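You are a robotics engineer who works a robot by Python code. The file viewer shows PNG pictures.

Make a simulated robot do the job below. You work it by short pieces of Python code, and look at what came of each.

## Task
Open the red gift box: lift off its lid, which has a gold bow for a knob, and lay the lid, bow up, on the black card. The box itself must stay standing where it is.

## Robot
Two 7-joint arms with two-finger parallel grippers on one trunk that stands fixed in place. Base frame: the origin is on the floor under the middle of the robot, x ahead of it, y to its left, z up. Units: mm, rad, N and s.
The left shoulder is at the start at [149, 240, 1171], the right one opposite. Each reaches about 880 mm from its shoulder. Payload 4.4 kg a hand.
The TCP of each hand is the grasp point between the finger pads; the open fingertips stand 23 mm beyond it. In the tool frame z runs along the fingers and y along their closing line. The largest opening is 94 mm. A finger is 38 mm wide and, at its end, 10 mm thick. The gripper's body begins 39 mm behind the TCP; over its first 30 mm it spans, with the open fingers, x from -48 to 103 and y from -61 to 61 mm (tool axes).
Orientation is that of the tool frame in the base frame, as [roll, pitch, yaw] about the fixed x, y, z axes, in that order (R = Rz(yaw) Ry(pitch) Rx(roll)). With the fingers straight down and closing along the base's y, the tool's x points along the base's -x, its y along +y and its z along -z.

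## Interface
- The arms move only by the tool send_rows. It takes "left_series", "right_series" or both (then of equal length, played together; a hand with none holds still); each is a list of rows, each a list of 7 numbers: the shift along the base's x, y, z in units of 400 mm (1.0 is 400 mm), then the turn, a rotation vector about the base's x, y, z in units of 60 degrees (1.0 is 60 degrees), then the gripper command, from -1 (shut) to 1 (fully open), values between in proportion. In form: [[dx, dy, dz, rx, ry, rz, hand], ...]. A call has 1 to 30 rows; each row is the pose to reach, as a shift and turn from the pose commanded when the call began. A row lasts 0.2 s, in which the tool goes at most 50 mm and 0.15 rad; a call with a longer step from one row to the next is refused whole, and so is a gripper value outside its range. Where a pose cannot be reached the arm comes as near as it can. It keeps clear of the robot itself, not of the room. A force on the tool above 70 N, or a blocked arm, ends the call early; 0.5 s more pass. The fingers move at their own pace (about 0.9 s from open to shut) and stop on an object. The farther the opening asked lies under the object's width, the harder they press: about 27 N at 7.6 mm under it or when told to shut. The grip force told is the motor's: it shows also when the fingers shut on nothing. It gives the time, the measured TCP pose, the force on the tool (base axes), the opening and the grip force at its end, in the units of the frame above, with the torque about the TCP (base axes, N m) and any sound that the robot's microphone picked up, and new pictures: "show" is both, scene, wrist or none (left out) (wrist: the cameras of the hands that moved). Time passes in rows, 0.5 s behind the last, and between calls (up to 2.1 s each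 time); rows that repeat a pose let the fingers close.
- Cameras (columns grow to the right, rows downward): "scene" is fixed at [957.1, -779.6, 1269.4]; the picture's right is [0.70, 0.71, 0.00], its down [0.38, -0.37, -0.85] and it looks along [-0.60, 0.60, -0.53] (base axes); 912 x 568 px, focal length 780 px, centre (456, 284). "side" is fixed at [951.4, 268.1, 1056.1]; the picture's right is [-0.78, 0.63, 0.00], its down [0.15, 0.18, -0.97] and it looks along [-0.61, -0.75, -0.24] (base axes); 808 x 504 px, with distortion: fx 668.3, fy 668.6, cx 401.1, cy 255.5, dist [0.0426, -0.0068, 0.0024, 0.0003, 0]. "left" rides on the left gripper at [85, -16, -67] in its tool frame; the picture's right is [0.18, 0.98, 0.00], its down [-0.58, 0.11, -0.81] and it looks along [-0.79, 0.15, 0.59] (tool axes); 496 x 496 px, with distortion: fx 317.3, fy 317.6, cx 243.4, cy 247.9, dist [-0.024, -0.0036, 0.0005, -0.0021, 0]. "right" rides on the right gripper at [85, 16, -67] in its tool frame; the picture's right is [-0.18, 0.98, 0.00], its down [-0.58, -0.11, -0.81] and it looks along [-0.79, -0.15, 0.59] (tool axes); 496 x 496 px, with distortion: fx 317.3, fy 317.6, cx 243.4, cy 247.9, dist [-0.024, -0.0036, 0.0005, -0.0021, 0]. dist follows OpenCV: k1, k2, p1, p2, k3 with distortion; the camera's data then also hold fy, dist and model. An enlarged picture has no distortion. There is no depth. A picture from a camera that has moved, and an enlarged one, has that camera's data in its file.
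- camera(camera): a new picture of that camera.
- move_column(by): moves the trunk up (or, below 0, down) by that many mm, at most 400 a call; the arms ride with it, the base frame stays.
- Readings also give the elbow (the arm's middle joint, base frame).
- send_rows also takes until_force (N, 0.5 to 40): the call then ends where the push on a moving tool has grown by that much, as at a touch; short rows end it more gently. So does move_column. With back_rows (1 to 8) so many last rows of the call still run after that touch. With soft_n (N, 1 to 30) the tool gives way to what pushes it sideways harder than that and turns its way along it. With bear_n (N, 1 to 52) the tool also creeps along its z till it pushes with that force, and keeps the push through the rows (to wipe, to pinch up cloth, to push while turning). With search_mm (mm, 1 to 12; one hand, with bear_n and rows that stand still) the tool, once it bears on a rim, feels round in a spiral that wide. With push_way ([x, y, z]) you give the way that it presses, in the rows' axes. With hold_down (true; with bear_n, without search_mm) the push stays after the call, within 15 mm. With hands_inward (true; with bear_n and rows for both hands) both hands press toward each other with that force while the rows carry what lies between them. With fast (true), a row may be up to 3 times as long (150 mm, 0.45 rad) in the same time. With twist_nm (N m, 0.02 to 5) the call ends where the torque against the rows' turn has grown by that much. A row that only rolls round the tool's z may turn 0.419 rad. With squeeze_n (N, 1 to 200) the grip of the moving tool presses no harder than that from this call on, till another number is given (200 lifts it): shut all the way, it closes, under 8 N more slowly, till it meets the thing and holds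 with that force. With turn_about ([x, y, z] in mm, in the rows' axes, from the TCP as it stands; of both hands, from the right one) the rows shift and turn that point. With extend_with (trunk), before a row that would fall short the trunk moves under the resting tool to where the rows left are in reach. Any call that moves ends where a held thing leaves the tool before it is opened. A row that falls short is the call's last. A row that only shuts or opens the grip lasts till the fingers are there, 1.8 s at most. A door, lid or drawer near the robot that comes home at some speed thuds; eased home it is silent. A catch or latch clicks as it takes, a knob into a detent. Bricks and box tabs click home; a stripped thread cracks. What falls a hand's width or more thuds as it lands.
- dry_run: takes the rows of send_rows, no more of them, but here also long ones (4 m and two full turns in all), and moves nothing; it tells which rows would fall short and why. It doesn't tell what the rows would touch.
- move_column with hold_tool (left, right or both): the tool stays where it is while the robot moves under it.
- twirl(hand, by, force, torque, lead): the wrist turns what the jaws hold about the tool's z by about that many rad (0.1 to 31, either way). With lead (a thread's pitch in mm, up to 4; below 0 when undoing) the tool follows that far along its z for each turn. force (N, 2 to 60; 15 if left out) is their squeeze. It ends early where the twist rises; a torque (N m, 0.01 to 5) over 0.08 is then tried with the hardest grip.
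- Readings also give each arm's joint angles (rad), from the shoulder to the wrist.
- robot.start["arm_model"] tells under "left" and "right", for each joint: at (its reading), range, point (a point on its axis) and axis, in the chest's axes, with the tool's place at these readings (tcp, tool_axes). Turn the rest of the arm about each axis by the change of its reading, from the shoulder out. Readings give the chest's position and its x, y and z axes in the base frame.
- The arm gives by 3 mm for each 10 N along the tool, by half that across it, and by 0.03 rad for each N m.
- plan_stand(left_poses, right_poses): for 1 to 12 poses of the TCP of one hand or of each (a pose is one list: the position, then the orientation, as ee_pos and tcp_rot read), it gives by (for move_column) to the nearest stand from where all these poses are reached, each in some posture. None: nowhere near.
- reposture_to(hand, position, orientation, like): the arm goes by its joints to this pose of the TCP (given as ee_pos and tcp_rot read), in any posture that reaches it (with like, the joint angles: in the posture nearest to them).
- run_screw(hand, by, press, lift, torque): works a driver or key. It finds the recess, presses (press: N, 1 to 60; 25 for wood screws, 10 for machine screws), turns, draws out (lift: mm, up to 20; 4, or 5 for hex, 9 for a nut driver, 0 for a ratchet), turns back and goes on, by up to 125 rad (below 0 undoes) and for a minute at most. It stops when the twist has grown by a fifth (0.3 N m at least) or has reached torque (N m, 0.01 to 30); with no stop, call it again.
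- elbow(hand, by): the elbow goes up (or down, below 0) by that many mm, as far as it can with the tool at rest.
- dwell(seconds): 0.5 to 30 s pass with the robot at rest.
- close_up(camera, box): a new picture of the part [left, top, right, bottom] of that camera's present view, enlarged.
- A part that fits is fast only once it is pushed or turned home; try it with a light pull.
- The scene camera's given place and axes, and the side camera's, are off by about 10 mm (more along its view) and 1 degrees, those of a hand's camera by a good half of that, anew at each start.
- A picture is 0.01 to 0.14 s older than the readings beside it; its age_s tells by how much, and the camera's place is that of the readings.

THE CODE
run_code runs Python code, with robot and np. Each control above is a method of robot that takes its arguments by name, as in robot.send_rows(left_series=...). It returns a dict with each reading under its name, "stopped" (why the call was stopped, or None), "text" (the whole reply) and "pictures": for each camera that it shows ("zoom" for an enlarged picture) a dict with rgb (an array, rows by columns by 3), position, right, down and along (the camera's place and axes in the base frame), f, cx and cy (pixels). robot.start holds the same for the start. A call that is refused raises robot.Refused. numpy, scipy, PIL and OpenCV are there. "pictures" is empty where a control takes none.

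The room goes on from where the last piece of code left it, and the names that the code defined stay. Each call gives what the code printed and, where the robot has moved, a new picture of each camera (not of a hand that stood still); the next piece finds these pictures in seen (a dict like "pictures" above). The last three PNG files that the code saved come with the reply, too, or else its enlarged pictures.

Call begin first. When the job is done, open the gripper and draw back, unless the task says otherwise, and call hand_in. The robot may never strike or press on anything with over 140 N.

Request:
begin()

```text
The code runs in /workdir/runs/start0.
time: 0.0
left_ee_pos: [554.4, -53.9, 985.2]
left_tcp_rot: [3.141, 0.0, -3.141]
left_force: [-0.3, -0.2, 0.0]
left_moment: [0.01, 0.0, -0.02]
left_gripper_width: 94.1
left_finger_force: 0.1
left_joint angles: [1.372, 0.386, -0.846, 1.791, 1.169, -1.986, 1.466]
left_elbow: [492.3, 262.4, 1015.8]
right_ee_pos: [417.4, -509.5, 1035.6]
right_tcp_rot: [-3.142, 0.0, 3.141]
right_force: [-0.9, 1.0, 0.1]
right_moment: [0.03, 0.0, 0.04]
right_gripper_width: 93.8
right_finger_force: 0.1
right_joint angles: [-0.321, 1.454, 0.728, 2.142, 1.593, -1.712, 0.417]
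right_elbow: [91.4, -620.8, 1149.4]
trunk travel left (down, up): [-175.0, 213.0]
chest position: [104.1, -0.4, 1167.4]
chest axes: [[0.9576, -0.0002, -0.2881], [0.0002, 1.0, 0.0], [0.2881, -0.0001, 0.9576]]
at 0 s; pictures: scene, right, left, side
```

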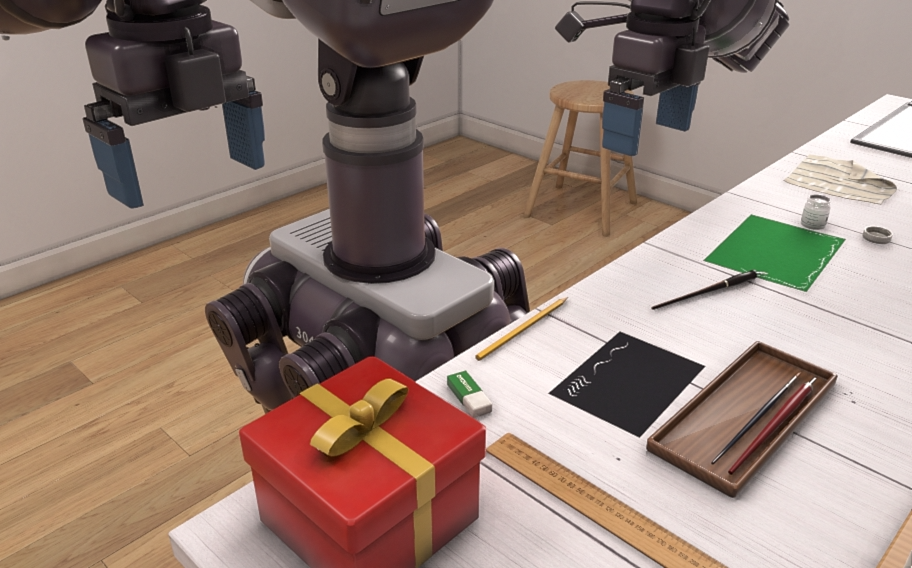

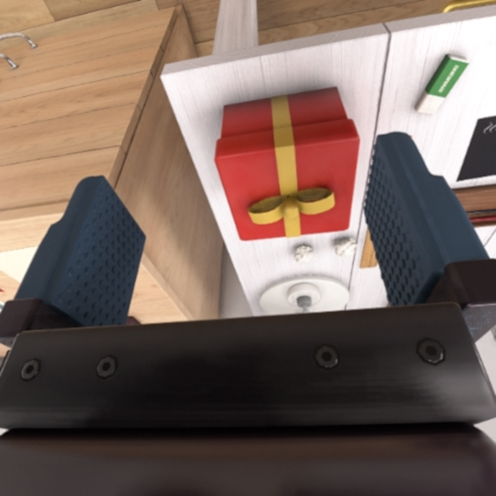

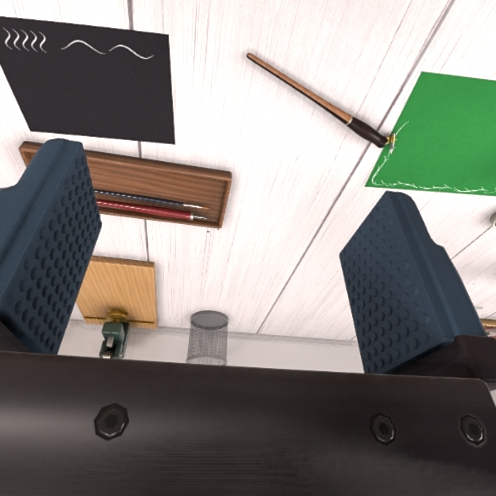

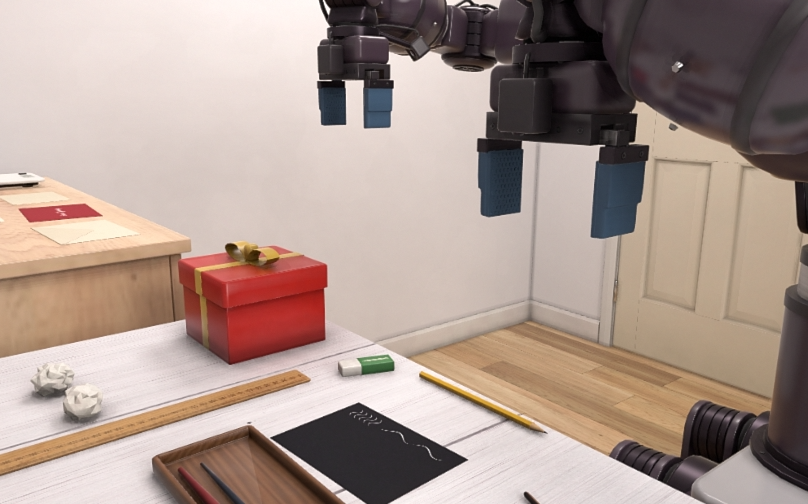

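```python
import cv2, pickle
from PIL import Image
print(robot.start.keys())
P0=robot.start['pictures']
for k,v in P0.items():
    print(k,{a:b for a,b in v.items() if a!='rgb'})
z1=robot.close_up(camera='scene',box=[220,330,520,568])
z2=robot.close_up(camera='side',box=[160,220,350,380])
z3=robot.close_up(camera='right',box=[190,70,390,270])
for z in (z1,z2,z3):
    print({a:b for a,b in z['pictures']['zoom'].items() if a!='rgb'}, z['pictures']['zoom']['rgb'].shape)
```

```text
dict_keys(['stopped', 'text', 'time', 'left_ee_pos', 'left_tcp_rot', 'left_force', 'left_moment', 'left_gripper_width', 'left_finger_force', 'left_joint angles', 'left_elbow', 'right_ee_pos', 'right_tcp_rot', 'right_force', 'right_moment', 'right_gripper_width', 'right_finger_force', 'right_joint angles', 'right_elbow', 'trunk travel left (down, up)', 'chest position', 'chest axes', 'pictures', 'arm_model'])
scene {'position': array([ 957.1, -779.6, 1269.4]), 'right': array([0.7039, 0.7103, 0.    ]), 'down': array([ 0.3762, -0.3728, -0.8482]), 'along': array([-0.6025,  0.597 , -0.5296]), 'f': 780.3, 'cx': 456.0, 'cy': 284.0, 'age_s': 0.056}
right {'position': array([ 332.3, -492.9, 1101.9]), 'right': array([ 0.1851,  0.9827, -0.0016]), 'down': array([ 0.5827, -0.1085,  0.8054]), 'along': array([ 0.7914, -0.15  , -0.5927]), 'f': 317.3, 'cx': 243.4, 'cy': 247.9, 'fy': 317.6, 'dist': array([-0.024 , -0.0036,  0.0005, -0.0021,  0.    ]), 'model': 'radial', 'age_s': 0.021}
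left {'position': array([ 468.9,  -71.2, 1051.4]), 'right': array([-1.835e-01,  9.830e-01,  4.000e-04]), 'down': array([0.5818, 0.1084, 0.806 ]), 'along': array([ 0.7923,  0.1481, -0.5919]), 'f': 317.3, 'cx': 243.4, 'cy': 247.9, 'fy': 317.6, 'dist': array([-0.024 , -0.0036,  0.0005, -0.0021,  0.    ]), 'model': 'radial', 'age_s': 0.044}
side {'position': array([ 951.4,  268.1, 1056.1]), 'right': array([-0.7751,  0.6318,  0.    ]), 'down': array([ 0.1499,  0.184 , -0.9714]), 'along': array([-0.6137, -0.753 , -0.2373]), 'f': 668.3, 'cx': 401.1, 'cy': 255.5, 'fy': 668.6, 'dist': array([ 0.0426, -0.0068,  0.0024,  0.0003,  0.    ]), 'model': 'radial', 'age_s': 0.048}
{'position': array([ 957.1, -779.6, 1269.4]), 'right': array([0.7039, 0.7103, 0.    ]), 'down': array([ 0.3762, -0.3728, -0.8482]), 'along': array([-0.6025,  0.597 , -0.5296]), 'f': 1862.2, 'cx': 661.2, 'cy': -109.8, 'age_s': 0.056} (568, 912, 3)
{'position': array([ 951.4,  268.1, 1056.1]), 'right': array([-0.7751,  0.6318,  0.    ]), 'down': array([ 0.1499,  0.184 , -0.9714]), 'along': array([-0.6137, -0.753 , -0.2373]), 'f': 2121.7, 'cx': 865.7, 'cy': 112.7, 'age_s': 0.048} (507, 808, 3)
{'position': array([ 332.3, -492.9, 1101.9]), 'right': array([ 0.1851,  0.9827, -0.0016]), 'down': array([ 0.5827, -0.1085,  0.8054]), 'along': array([ 0.7914, -0.15  , -0.5927]), 'f': 775.0, 'cx': 130.8, 'cy': 441.7, 'age_s': 0.021} (496, 496, 3)
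at 0 s; pictures: 002_zoom.png, 003_zoom.png, 004_zoom.png
```

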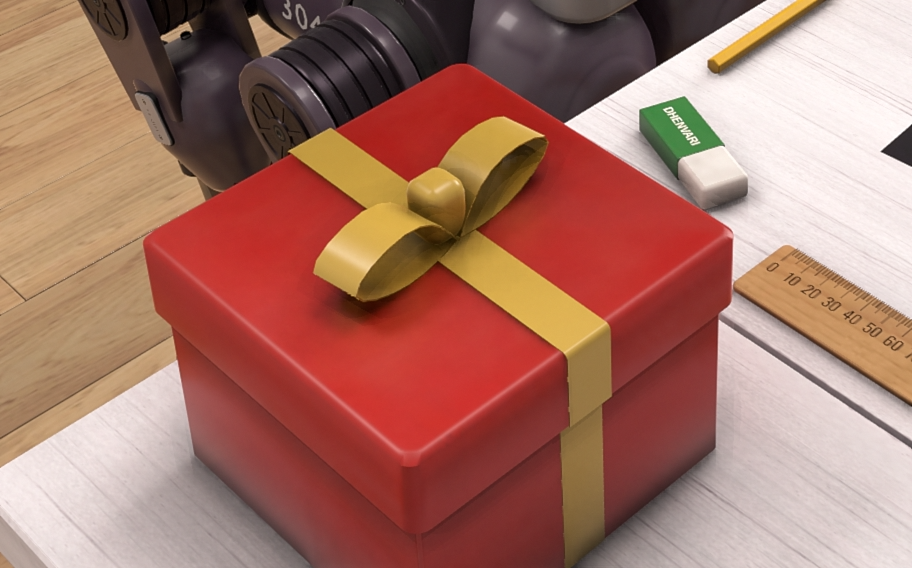

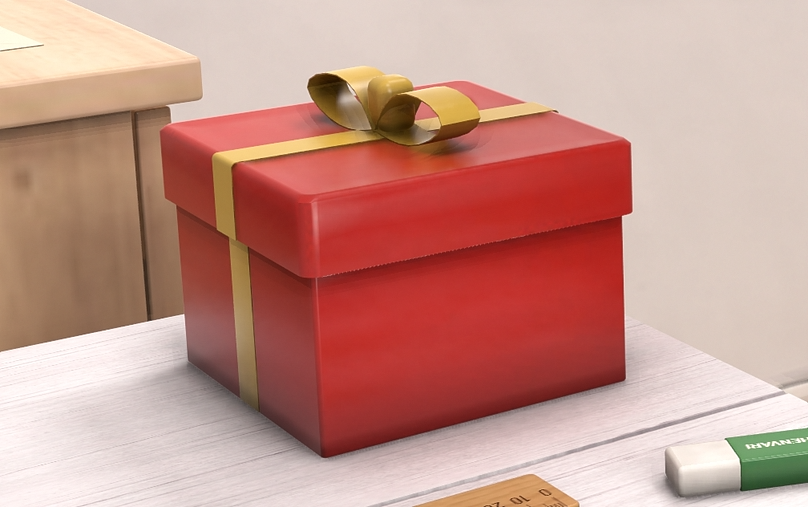

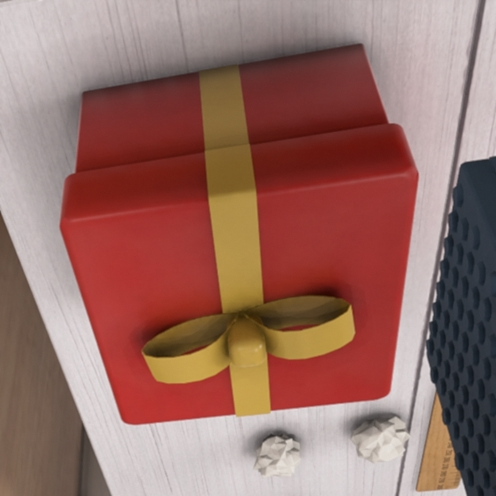

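```python
def ray(p,u,v):
    if 'dist' in p and p.get('dist') is not None:
        K=np.array([[p['f'],0,p['cx']],[0,p.get('fy',p['f']),p['cy']],[0,0,1]])
        x,y=cv2.undistortPoints(np.array([[[u,v]]],float),K,np.array(p['dist'],float))[0,0]
    else:
        x,y=(u-p['cx'])/p['f'],(v-p['cy'])/p.get('fy',p['f'])
    d=np.array(p['along'])+x*np.array(p['right'])+y*np.array(p['down'])
    return np.array(p['position'],float),d/np.linalg.norm(d)
def tri(*obs):
    A=np.zeros((3,3));b=np.zeros(3);R=[]
    for p,u,v in obs:
        o,d=ray(p,u,v);M=np.eye(3)-np.outer(d,d);A+=M;b+=M@o;R.append((o,d))
    X=np.linalg.solve(A,b)
    return X.round(1),[round(float(np.linalg.norm(np.cross(X-o,d))),1) for o,d in R]
def onz(p,u,v,z):
    o,d=ray(p,u,v);return (o+d*(z-o[2])/d[2]).round(1)
def proj(p,X):
    r=np.array(X,float)-p['position']
    c=np.array([r@p['right'],r@p['down'],r@p['along']])
    K=np.array([[p['f'],0,p['cx']],[0,p.get('fy',p['f']),p['cy']],[0,0,1]])
    return cv2.projectPoints(c[None],np.zeros(3),np.zeros(3),K,np.array(p.get('dist',np.zeros(5)),float))[0].ravel().round(1)
S,D,Rr=[z['pictures']['zoom'] for z in (z1,z2,z3)]
print('knot top',tri((S,436,179),(D,391,79),(Rr,247,349)))
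print('corner +x+y',tri((S,732,232),(D,311,198),(Rr,391,396)))
print('corner +x-y',tri((S,409,460),(D,163,127),(Rr,122,421)))
print('corner -x-y',tri((S,145,241),(D,463,81),(Rr,62,222)))
print('corner -x+y',tri((S,463,65),(D,629,140),(Rr,417,173)))
print('bottom +x+y',tri((S,715,448),(D,325,457)))
print('bottom -x+y',tri((D,625,379),(Rr,362,44)))
print('bottom -x-y',tri((S,194,456),(Rr,83,92)))
print('lid bottom +x+y',tri((S,731,305),(D,311,278)))
sc,sd,lf=P0['scene'],P0['side'],P0['left']
print('card')
print(tri((sc,620,332),(sd,467,460),(lf,170,34)))
print(tri((sc,704,367),(lf,175,144)))
print(tri((sc,641,436),(sd,271,438),(lf,30,131)))
print(tri((sc,549,393),(sd,359,403)))
print(robot.start['arm_model'])
```

```text
knot top (array([ 576.4, -495.9,  869.3]), [8.4, 2.5, 8.8])
corner +x+y (array([ 644.5, -427. ,  848. ]), [8.9, 3.2, 9.8])
corner +x-y (array([ 645.5, -564.1,  846.6]), [7.9, 2.6, 8.2])
corner -x-y (array([ 511.7, -564.7,  846.3]), [11.9, 5.7, 12.0])
corner -x+y (array([ 511.2, -429. ,  847.8]), [11.7, 5.7, 12.4])
bottom +x+y (array([ 639.3, -437.8,  740.4]), [0.8, 0.8])
bottom -x+y (array([ 520.2, -421. ,  749.6]), [4.2, 4.2])
bottom -x-y (array([ 519.6, -564.7,  746.3]), [12.6, 12.6])
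lid bottom +x+y (array([ 642. , -434.6,  812. ]), [1.4, 1.4])
card
(array([ 573.2, -114.2,  742.4]), [11.5, 7.0, 13.3])
(array([ 680.2, -113. ,  753. ]), [12.3, 12.3])
(array([ 690.3, -254.7,  749. ]), [7.2, 9.5, 12.4])
(array([ 575.2, -263.4,  737.8]), [0.3, 0.3])
{'left': {'at': [1.37253, 0.38519, -0.84648, 1.79106, 1.16937, -1.98653, 1.46625], 'range': [[-1.15192, 2.96706], [-0.40143, 2.56563], [-2.56563, 2.56563], [0.03491, 2.51327], [-2.86234, 2.86234], [-2.00713, 2.00713], [-3.00197, 3.00197]], 'point': [[20.0, 170.8, 0.0], [41.4, 239.6, 16.8], [151.1, 255.2, -1.5], [413.3, 263.2, -31.8], [442.0, 160.6, 11.7], [436.2, -53.2, 109.0], [452.0, -53.2, 56.4]], 'axis': [[0.0, -0.9553, -0.2955], [0.197, -0.2897, 0.9366], [-0.9768, -0.1393, 0.1624], [-0.0923, -0.4104, -0.9072], [0.0251, 0.9099, -0.4142], [-0.9524, -0.1042, -0.2866], [-0.2882, 0.0, 0.9576]], 'slides': [False, False, False, False, False, False, False], 'tcp': [482.8, -53.2, -46.1], 'tool_axes': [[-0.9576, 0.0002, -0.2882], [0.0002, 1.0, 0.0], [0.2882, 0.0, -0.9576]]}, 'right': {'at': [-0.32132, 1.45403, 0.72833, 2.14134, 1.59383, -1.71164, 0.41783], 'range': [[-1.15192, 2.96706], [-0.40143, 2.56563], [-2.56563, 2.56563], [0.03491, 2.51327], [-2.86234, 2.86234], [-2.00713, 2.00713], [-3.00197, 3.00197]], 'point': [[20.0, -170.8, 0.0], [13.1, -244.4, 1.1], [-1.3, -355.3, -9.8], [-6.2, -619.0, -22.3], [97.2, -603.6, 25.7], [291.5, -509.2, 118.3], [307.3, -509.3, 65.6]], 'axis': [[0.0, -0.9553, 0.2955], [-0.9488, 0.0933, 0.3017], [-0.1279, -0.9871, -0.0968], [-0.4161, -0.0352, 0.9086], [0.8267, 0.4015, 0.3942], [0.3881, -0.9141, 0.1171], [0.2873, -0.0007, -0.9578]], 'slides': [False, False, False, False, False, False, False], 'tcp': [338.0, -509.3, -36.9], 'tool_axes': [[-0.9578, 0.0005, -0.2873], [0.0007, 1.0,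 -0.0005], [0.2873, -0.0007, -0.9578]]}}
at 0 s; pictures: none, as the robot has not moved
```

```python
from scipy.spatial.transform import Rotation as Rot
state={h:(np.array(robot.start[h+'_ee_pos'],float),Rot.from_euler('xyz',robot.start[h+'_tcp_rot'])) for h in('left','right')}
grip={'left':1.0,'right':1.0}
RD=Rot.from_euler('xyz',[np.pi,0,np.pi])
def ori(yaw=0,tilt=0):
    # tilt about tool y, then yaw about base z (degrees)
    return Rot.from_euler('z',yaw,degrees=True)*Rot.from_euler('y',tilt,degrees=True)*RD
def mkrows(h,pos,R=None,g=None,step=35,rstep=0.11,hold=1):
    p0,R0=state[h]
    R=R0 if R is None else R
    g=grip[h] if g is None else g
    d=np.array(pos,float)-p0; rv=(R*R0.inv()).as_rotvec()
    n=int(max(1,np.ceil(np.linalg.norm(d)/step),np.ceil(np.linalg.norm(rv)/rstep)))
    rows=[list(d*i/n/400)+list(rv*i/n/(np.pi/3))+[g] for i in range(1,n+1)]
    rows+= [rows[-1]]*hold
    return [[float(x) for x in r] for r in rows],R,g
def brief(r,h):
    print(h,'stopped',r['stopped'],'pos',r[h+'_ee_pos'],'rot',r[h+'_tcp_rot'],'F',r[h+'_force'],'M',r[h+'_moment'],'w',r[h+'_gripper_width'],'ff',r[h+'_finger_force'],'elbow',r[h+'_elbow'])
    for l in r['text'].split('\n'):
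        if any(k in l.lower() for k in('sound','short','heard','thud','click')): print('  !',l)
def go(h,pos,R=None,g=None,step=35,rstep=0.11,hold=1,**kw):
    rows,R,g=mkrows(h,pos,R,g,step,rstep,hold)
    r=robot.send_rows(**{h+'_series':rows},**kw)
    grip[h]=g
    if r['stopped'] or np.linalg.norm(np.array(r[h+'_ee_pos'])-pos)>5:
        state[h]=(np.array(r[h+'_ee_pos'],float),Rot.from_euler('xyz',r[h+'_tcp_rot']))
    else: state[h]=(np.array(pos,float),R)
    brief(r,h);return r
def dry(h,pos,R=None):
    rows,_,_=mkrows(h,pos,R,hold=0)
    print(robot.dry_run(**{h+'_series':rows})['text'])
dry('left',[520,200,1020])
dry('right',[520,-496,980],ori(0,20))
dry('right',[578,-520,980],ori(90,0))
print(robot.plan_stand(right_poses=[[578,-496,872]+list(ori(90).as_euler('xyz')),[625,-187,800]+list(ori(90).as_euler('xyz')),[625,-187,950]+list(ori(90).as_euler('xyz'))])['text'])
```

```text
every row is in reach
every row is in reach
every row is in reach
by: 0.0
at 0 s; pictures: scene, side
```

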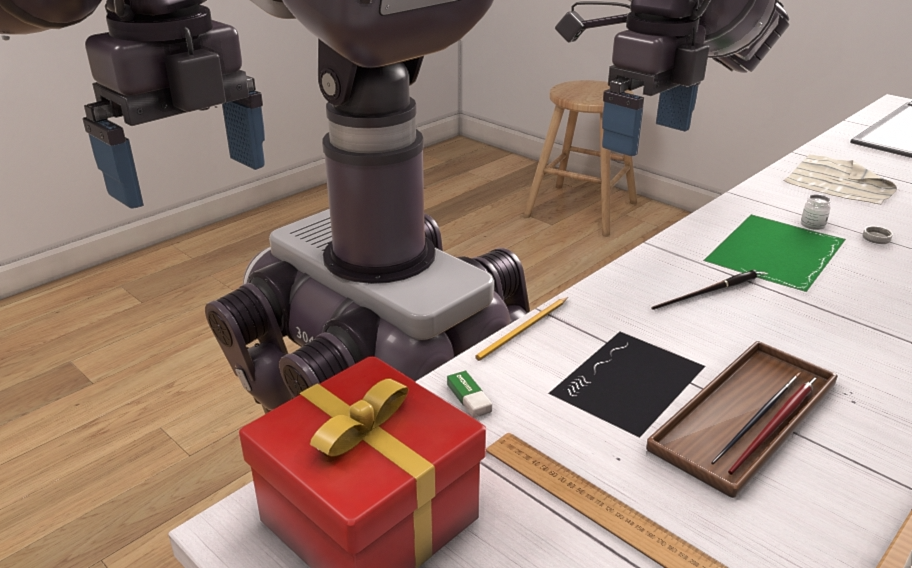

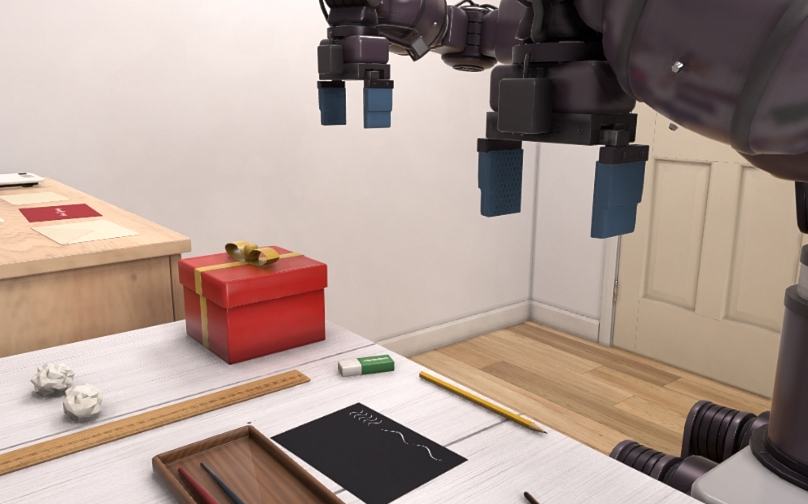

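```python
r=go('left',[500,230,1020])
views=[]
def snap(h='right'):
    r=robot.camera(camera=h); p=r['pictures'][h]
    p=dict(p); p['tcp']=state[h]; views.append(p); return p
r=go('right',[540,-496,960],ori(0,0))
snap()
```

```text
left stopped None pos [499.2, 231.4, 1018.9] rot [3.141, 0.0, -3.141] F [1.3, -0.3, 0.3] M [0.03, 0.0, -0.01] w 94.1 ff 0.0 elbow [360.2, 549.1, 1151.0]
right stopped None pos [538.3, -495.6, 959.3] rot [-3.142, 0.002, 3.141] F [-0.9, 0.4, 0.3] M [0.0, -0.03, 0.01] w 93.8 ff 0.0 elbow [212.2, -609.5, 1158.6]
at 5 s; pictures: scene, right, left, side
```

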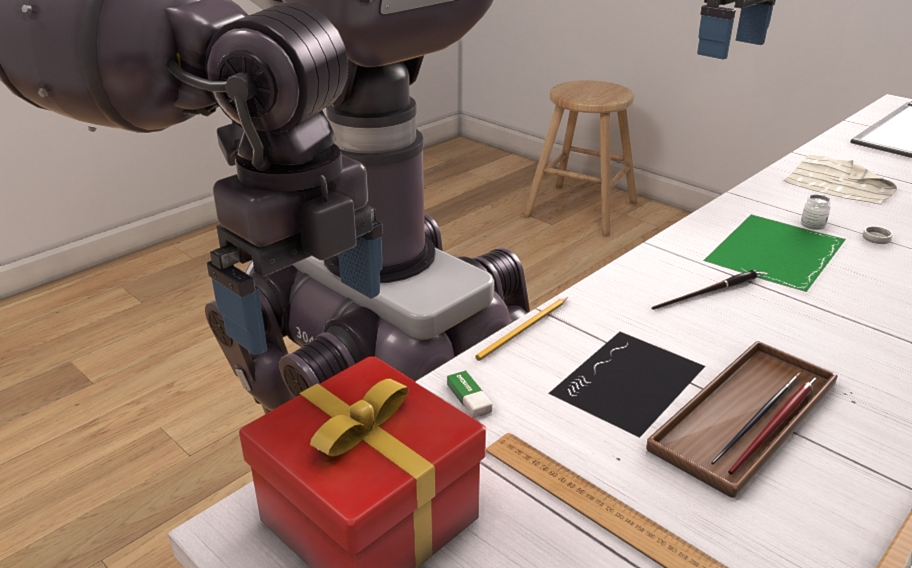

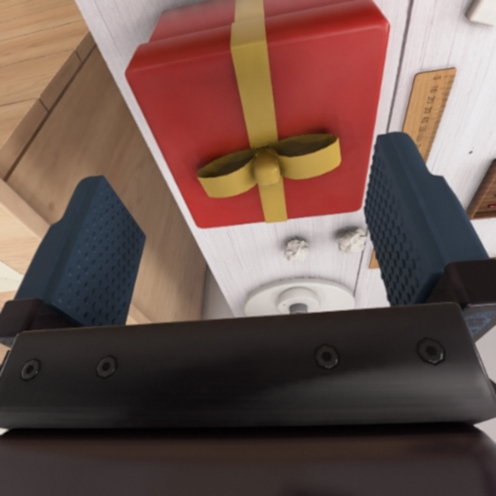

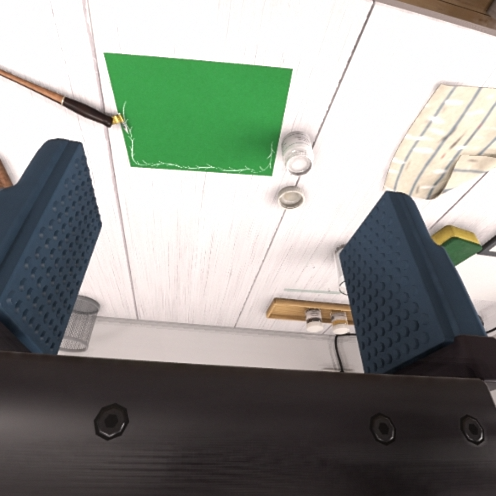

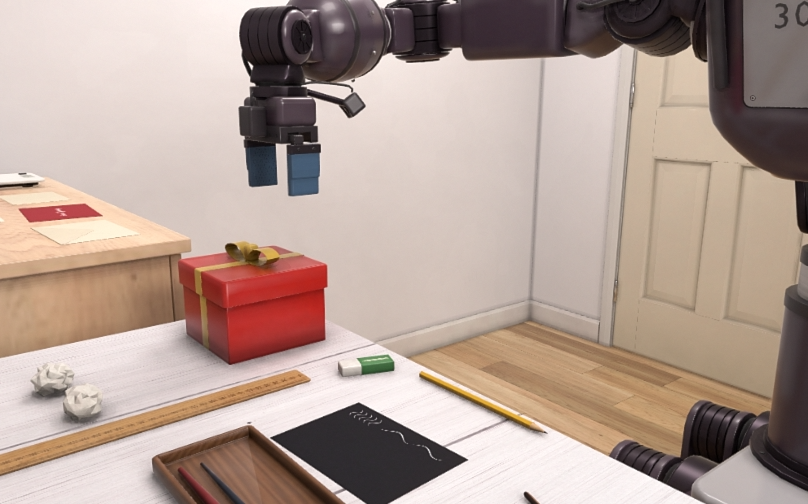

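```python
r=go('right',[570,-200,920],ori(0,0)); snap()
r=go('right',[620,-270,920],ori(90,0)); snap()
r=go('right',[620,-300,960],ori(90,0))
r=go('right',[578,-560,950],ori(90,0)); snap()
r=go('right',[578,-510,925],ori(90,0)); snap()
im=np.vstack([np.hstack([views[1]['rgb'],views[2]['rgb']]),np.hstack([views[3]['rgb'],views[4]['rgb']])])
Image.fromarray(im).save('m.png')
```

```text
right stopped None pos [570.9, -200.9, 917.3] rot [-3.14, 0.0, 3.141] F [-0.1, 0.2, -0.4] M [-0.02, -0.02, -0.01] w 93.8 ff 0.1 elbow [388.1, -492.5, 1025.9]
right stopped None pos [619.9, -271.1, 919.3] rot [3.141, 0.005, -1.574] F [0.1, 0.1, -0.5] M [0.0, 0.03, 0.0] w 93.8 ff 0.1 elbow [380.8, -523.1, 1077.5]
right stopped None pos [620.3, -301.6, 959.4] rot [-3.14, 0.005, -1.566] F [-0.1, 0.7, 0.1] M [0.01, 0.02, -0.01] w 93.8 ff 0.1 elbow [368.0, -537.9, 1102.1]
right stopped None pos [578.5, -559.3, 951.1] rot [-3.14, 0.007, -1.566] F [0.5, 0.0, -0.4] M [-0.02, -0.01, 0.0] w 93.8 ff 0.0 elbow [242.9, -603.1, 1184.7]
right stopped None pos [580.4, -509.7, 924.6] rot [-3.14, 0.003, -1.566] F [-0.3, 0.4, 0.0] M [-0.04, 0.03, -0.01] w 93.8 ff 0.1 elbow [255.3, -602.2, 1163.3]
at 15 s; pictures: scene, right, side, m.png
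```

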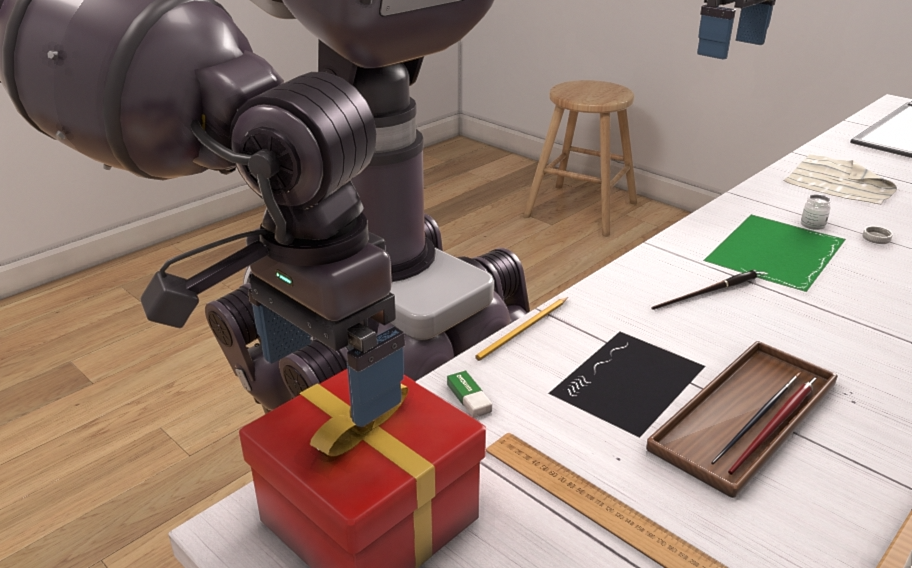

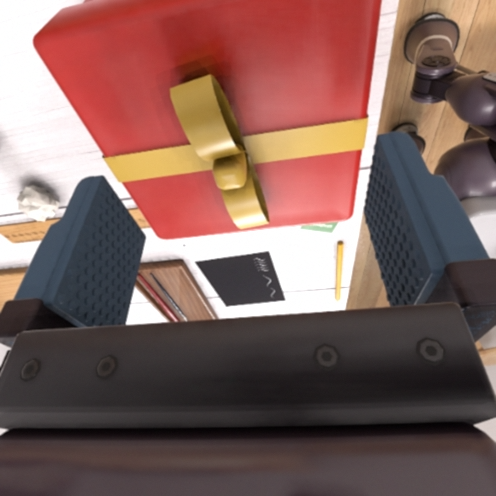

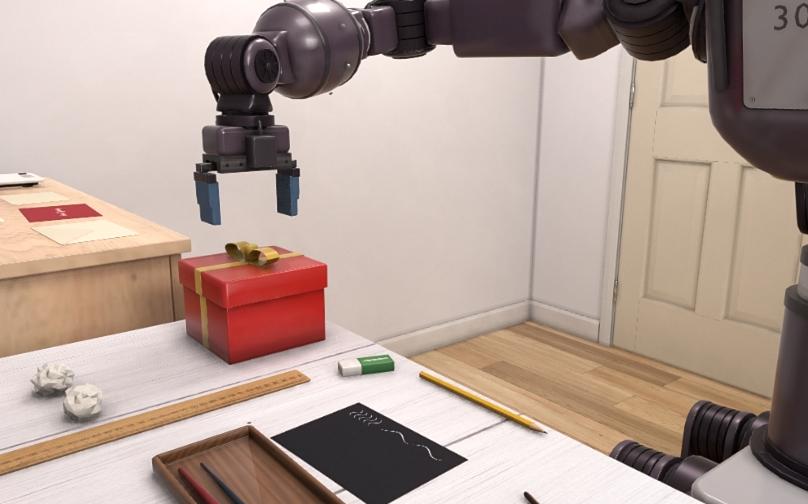

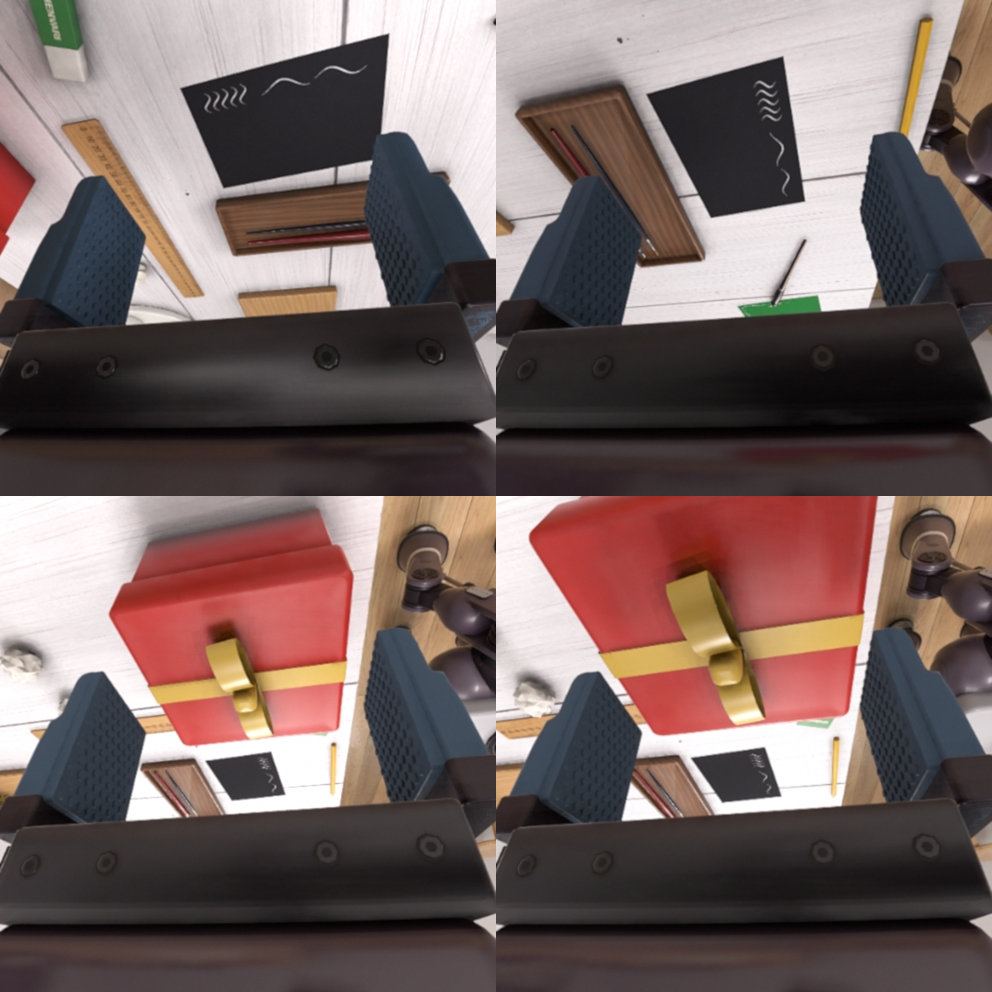

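```python
from scipy.optimize import least_squares
V=views
obs={
 # card corners: a=(-x,-y) b=(-x,+y) c=(+x,+y) d=(+x,-y)
 'ca':[(V[1],181,88),(V[2],783-496,57),(V[3],270,752-496),(V[4],765-496,747-496),(sc,549,393),(sd,359,403)],
 'cb':[(V[1],389,34),(V[2],804-496,201),(V[3],285,795-496),(V[4],781-496,796-496),(sc,620,332),(sd,467,460)],
 'cc':[(V[2],711-496,217),(V[3],231,800-496),(V[4],722-496,802-496),(sc,704,367)],
 'cd':[(V[1],224,187),(V[2],647-496,94),(V[3],205,759-496),(V[4],691-496,757-496),(sc,641,436),(sd,271,438)],
 'speck':[(V[1],187,194),(V[2],620-496,40),(sc,618,459)],
 'knot':[(S,436,179),(D,391,79),(Rr,247,349),(V[0],268,174),(V[3],245,703-496),(V[4],725-496,674-496)],
 'l++':[(S,732,232),(D,311,198),(Rr,391,396),(V[0],361,209),(V[3],186,744-496),(V[4],655-496,733-496)],
 'l+-':[(S,409,460),(D,163,127),(Rr,122,421),(V[0],197,226),(V[3],110,611-496),(V[4],531-496,538-496)],
 'l--':[(S,145,241),(D,463,81),(Rr,62,222),(V[0],127,72),(V[3],352,572-496)],
 'l-+':[(S,463,65),(D,629,140),(Rr,417,173),(V[0],389,22),(V[3],338,730-496),(V[4],847-496,712-496)],
 'b--':[(S,194,456),(Rr,83,92),(V[3],318,510-496)],
 'b-+':[(D,625,379),(Rr,362,44)],
 'b++':[(S,715,448),(D,325,457)],
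 'rib+':[(S,588,340),(D,222,155),(Rr,253,414),(V[0],276,221),(V[3],153,695-496),(V[4],608-496,666-496)],
}
def kind(p):
    if np.allclose(p['position'],sc['position']):return 0
    if np.allclose(p['position'],sd['position']):return 1
    return 2
def corr(p,x):
    k=kind(p);c=x[6*k:6*k+6]
    M=np.array([p['right'],p['down'],p['along']]).T
    M2=M@Rot.from_rotvec(c[3:]).as_matrix()
    q=dict(p);q['position']=np.array(p['position'])+M@c[:3];q['right'],q['down'],q['along']=M2.T
    return q
def projx(p,X):
    r=np.array(X,float)-p['position']
    c=np.array([r@p['right'],r@p['down'],r@p['along']])
    K=np.array([[p['f'],0,p['cx']],[0,p.get('fy',p['f']),p['cy']],[0,0,1]])
    return cv2.projectPoints(c[None],np.zeros(3),np.zeros(3),K,np.array(p.get('dist',np.zeros(5)),float))[0].ravel()
def BA():
    names=list(obs)
    x0=np.r_[np.zeros(18),np.concatenate([tri(*obs[n])[0] for n in names])]
    def res(x):
        o=[]
        for i,n in enumerate(names):
            X=x[18+3*i:21+3*i]
            for p,u,v in obs[n]:
                sig=1.0 if n[0] in 'cs' else 2.0
                sig*= 1 if 'dist' in p or p['f']==sc['f'] else 2
                o+=list((projx(corr(p,x),X)-[u,v])/sig)
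        o+=list(x[:18]/np.array([10,10,15,.017,.017,.017]*2+[5,5,5,.01,.01,.01]))
        return np.array(o)
    s=least_squares(res,x0,loss='soft_l1',x_scale='jac')
    cov=np.linalg.inv(s.jac.T@s.jac);sg=np.sqrt(np.diag(cov))
    print('rms',np.sqrt(np.mean(s.fun**2)));print(s.x[:18].reshape(3,6).round(3))
    for i,n in enumerate(names):print(n,s.x[18+3*i:21+3*i].round(1),sg[18+3*i:21+3*i].round(1))
    return s.x
np.set_printoptions(suppress=True)
cx=BA()
```

```text
rms 0.5992971621107905
[[ 7.939 12.6    8.131  0.026  0.02   0.004]
 [-6.161 -8.598  8.087 -0.004 -0.01  -0.012]
 [-0.526 -0.014 -1.171 -0.014  0.    -0.009]]
ca [ 594.8 -254.4  755.4] [0.5 0.6 5.1]
cb [ 583.5 -109.4  755.8] [0.8 1.  5.2]
cc [ 685.5 -103.2  756.3] [1.  2.5 5.5]
cd [ 697.4 -246.1  755. ] [0.7 0.7 5.1]
speck [ 699.2 -284.9  755.6] [0.9 0.8 5.2]
knot [ 591.1 -490.3  873.3] [0.9 0.9 5. ]
l++ [ 657.7 -422.5  852.2] [1.2 1.3 5. ]
l+- [ 658.  -557.6  851.9] [1.1 1.  5. ]
l-- [ 524.4 -558.1  851.3] [0.9 0.8 5. ]
l-+ [ 523.9 -423.1  852. ] [0.8 0.9 5. ]
b-- [ 527.4 -554.6  752.5] [1.3 1.3 5.5]
b-+ [ 526.2 -426.3  753.6] [1.7 1.9 5.4]
b++ [ 655.1 -425.5  753.8] [1.4 1.6 5.2]
rib+ [ 660.4 -490.5  853.7] [1. 1. 5.]
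at 15 s; pictures: none, as the robot has not moved
```

```python
za=robot.close_up(camera='side',box=[160,160,350,300])['pictures']['zoom']
zb=robot.close_up(camera='scene',box=[530,310,850,510])['pictures']['zoom']
zc=robot.close_up(camera='side',box=[130,380,480,504])['pictures']['zoom']
for n,o in {'tray near -y top':[(V[1],216,202),(V[2],621-496,86),(sc,647,444),(sd,250,426)],'tray near +y top':[(V[1],447,173),(V[2],704-496,261),(sc,758,342)],'tray far -y':[(V[1],234,254),(V[2],516-496,111),(sc,733,490),(sd,153,459)]}.items():
    print(n,tri(*[(corr(p,cx),u,v) for p,u,v in o]))
r=robot.dwell(seconds=0.5); brief(r,'right')
T=np.array(r['right_ee_pos']);Rm=Rot.from_euler('xyz',r['right_tcp_rot'])
for sy in(-47,47):
  for sx in(-19,19):
    print(sx,sy,proj(corr(za,cx),T+Rm.apply([sx,sy,23])))
```

```text
tray near -y top (array([ 710.4, -258.6,  763.6]), [1.8, 1.3, 1.2, 2.2])
tray near +y top (array([710.3, -36.2, 765.9]), [4.4, 2.3, 2.1])
tray far -y (array([ 797.1, -257.6,  765.7]), [1.7, 1.3, 0.8, 0.6])
right stopped None pos [580.4, -510.1, 924.5] rot [-3.14, 0.002, -1.569] F [0.4, 0.0, -0.8] M [0.02, 0.01, -0.03] w 93.8 ff 0.0 elbow [255.3, -602.2, 1163.3]
-19 -47 [283.9 239.5]
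19 -47 [237.3 221.9]
-19 47 [534.2 208.9]
19 47 [482.4 193.5]
at 16 s; pictures: scene, side, 024_zoom.png, 025_zoom.png, 026_zoom.png
```

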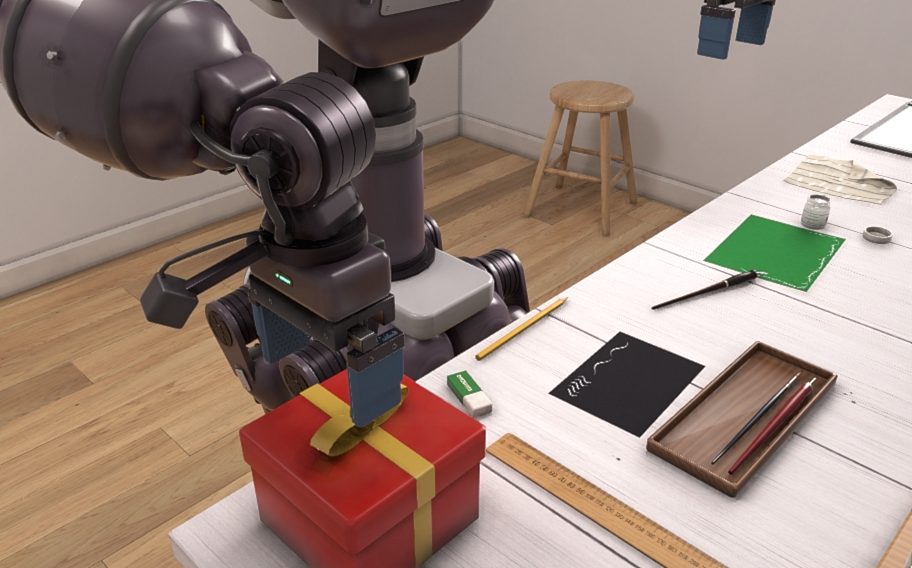

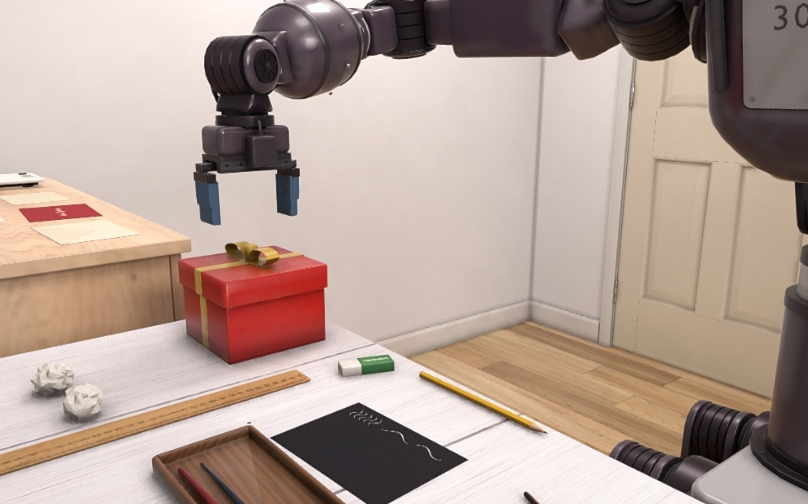

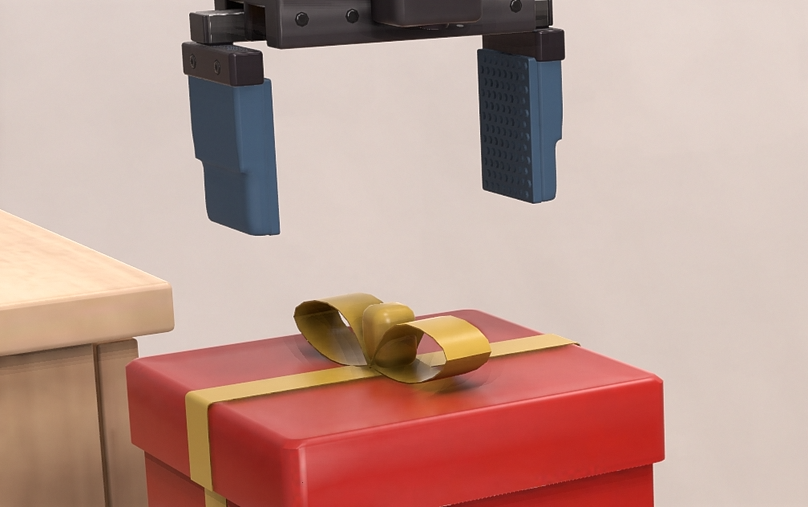

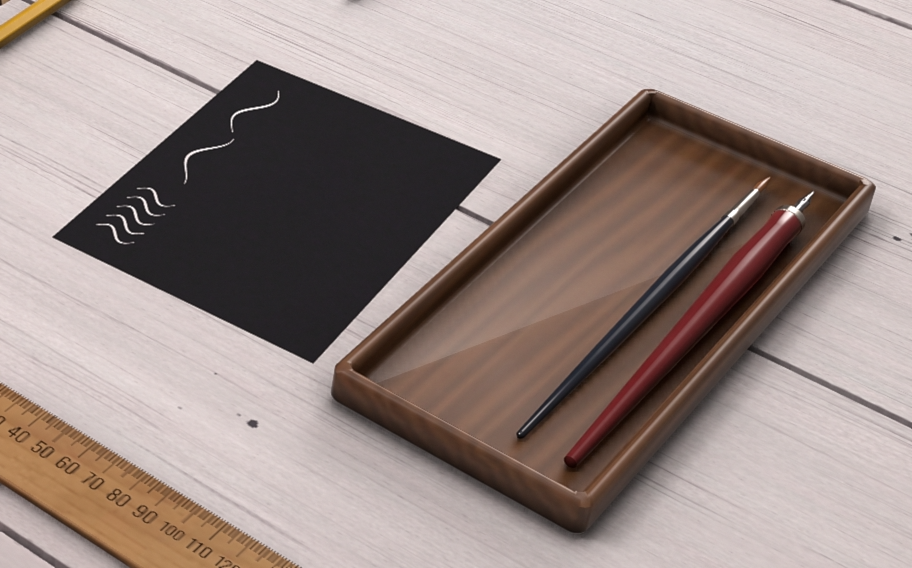

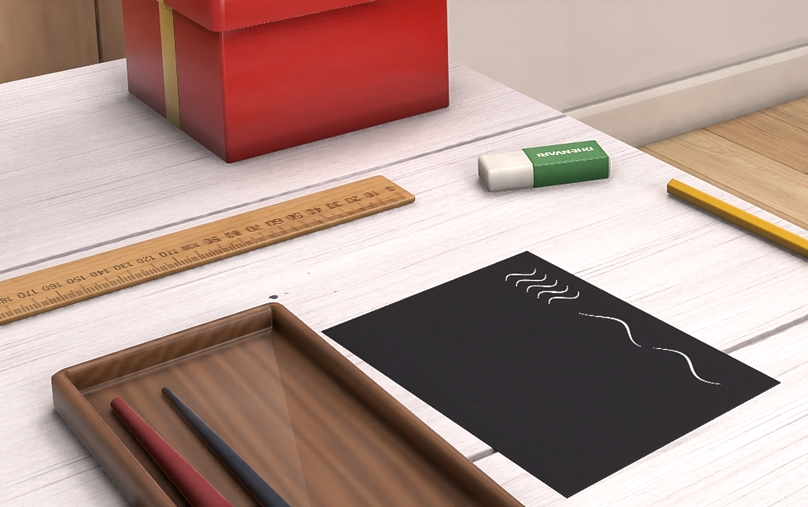

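```python
r=go('right',[590.5,-490.3,915],ori(90,0),g=0.2,hold=3)
r=go('right',[590.5,-490.3,880],step=5,until_force=4,hold=2)
za=robot.close_up(camera='side',box=[190,190,320,290])['pictures']['zoom']
zb=robot.close_up(camera='scene',box=[270,340,460,480])['pictures']['zoom']
```

```text
right stopped None pos [591.7, -490.0, 915.6] rot [-3.14, 0.002, -1.569] F [-0.4, -0.8, -0.6] M [-0.03, 0.01, 0.0] w 56.1 ff 0.1 elbow [268.9, -599.5, 1144.8]
right stopped None pos [591.2, -489.6, 877.2] rot [-3.14, 0.002, -1.569] F [-0.3, -0.6, -0.5] M [0.02, 0.02, 0.02] w 56.1 ff 0.0 elbow [273.1, -595.7, 1132.0]
at 19 s; pictures: scene, right, side, 031_zoom.png, 032_zoom.png
```

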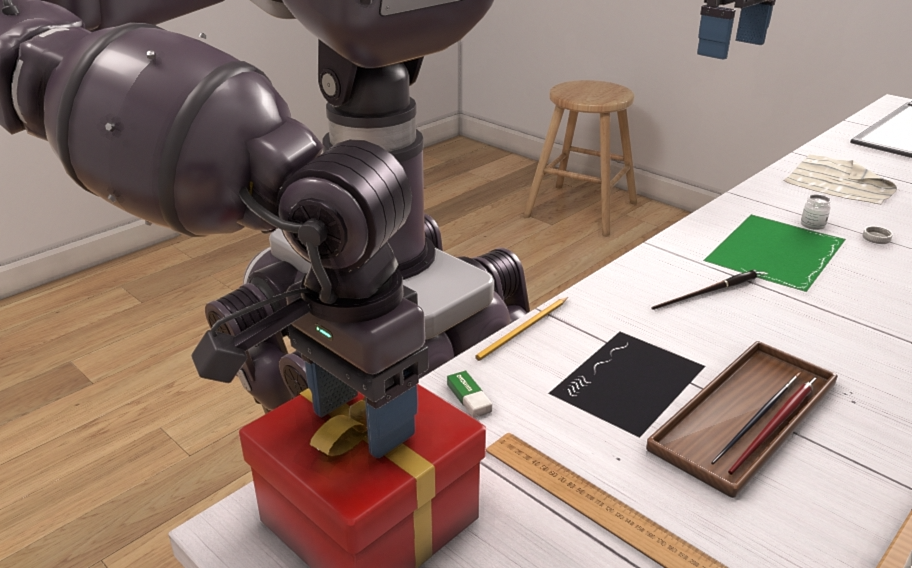

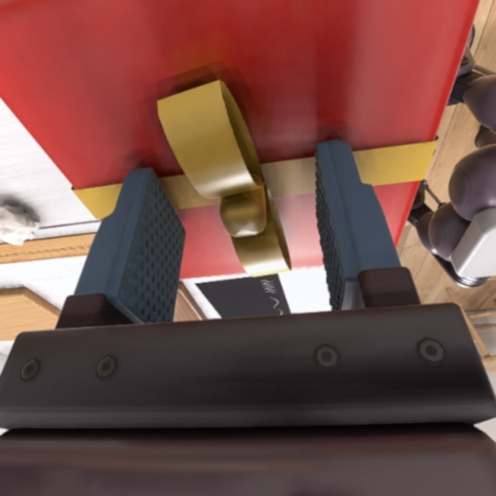

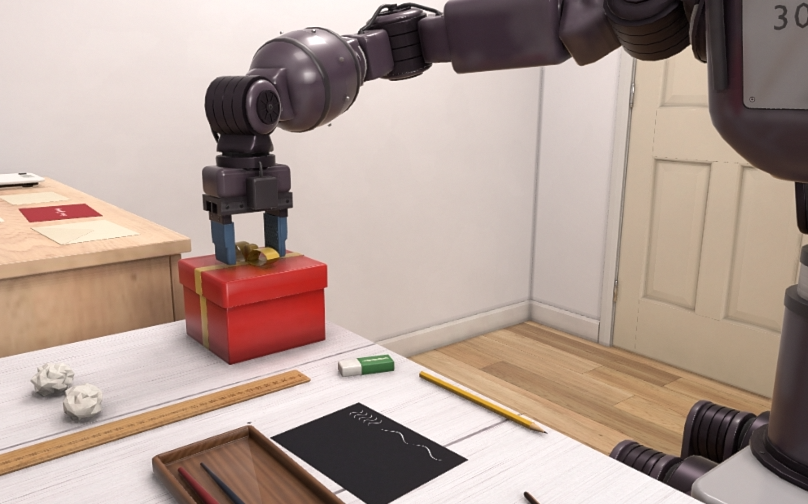

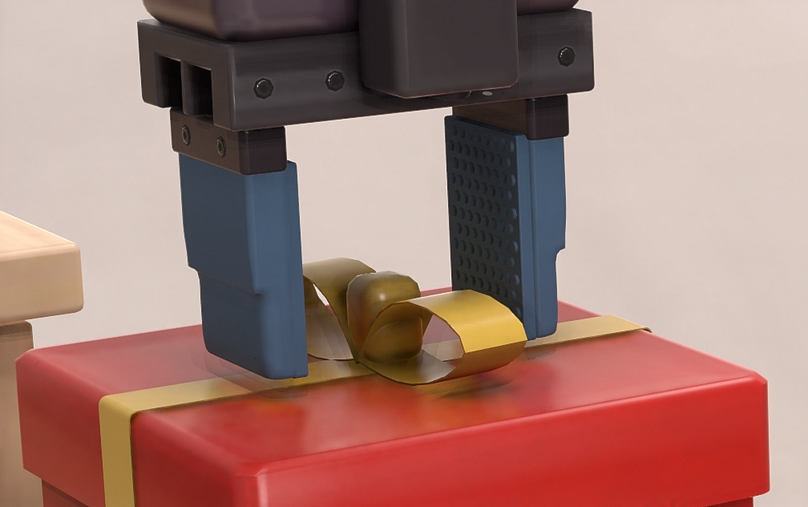

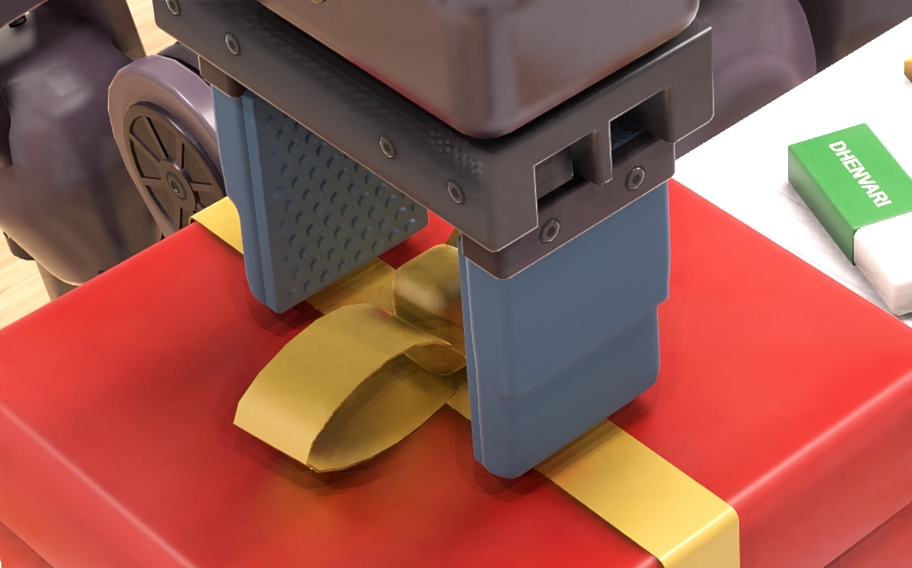

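```python
r=go('right',state['right'][0],g=-1,hold=7,squeeze_n=20)
grasp_pos=np.array(r['right_ee_pos'])
r=go('right',state['right'][0]+[0,0,12],step=2,hold=3)
za=robot.close_up(camera='side',box=[160,200,350,380])['pictures']['zoom']
```

```text
right stopped None pos [591.1, -489.4, 878.8] rot [-3.141, 0.003, -1.575] F [-0.2, -0.4, -0.2] M [0.03, 0.0, 0.02] w 17.1 ff 15.0 elbow [273.1, -595.7, 1132.0]
right stopped None pos [590.7, -489.7, 892.1] rot [-3.141, 0.003, -1.575] F [0.5, -0.7, 0.8] M [-0.01, 0.0, 0.01] w 17.1 ff 15.6 elbow [270.4, -595.8, 1137.9]
at 27 s; pictures: scene, right, side, 036_zoom.png
```

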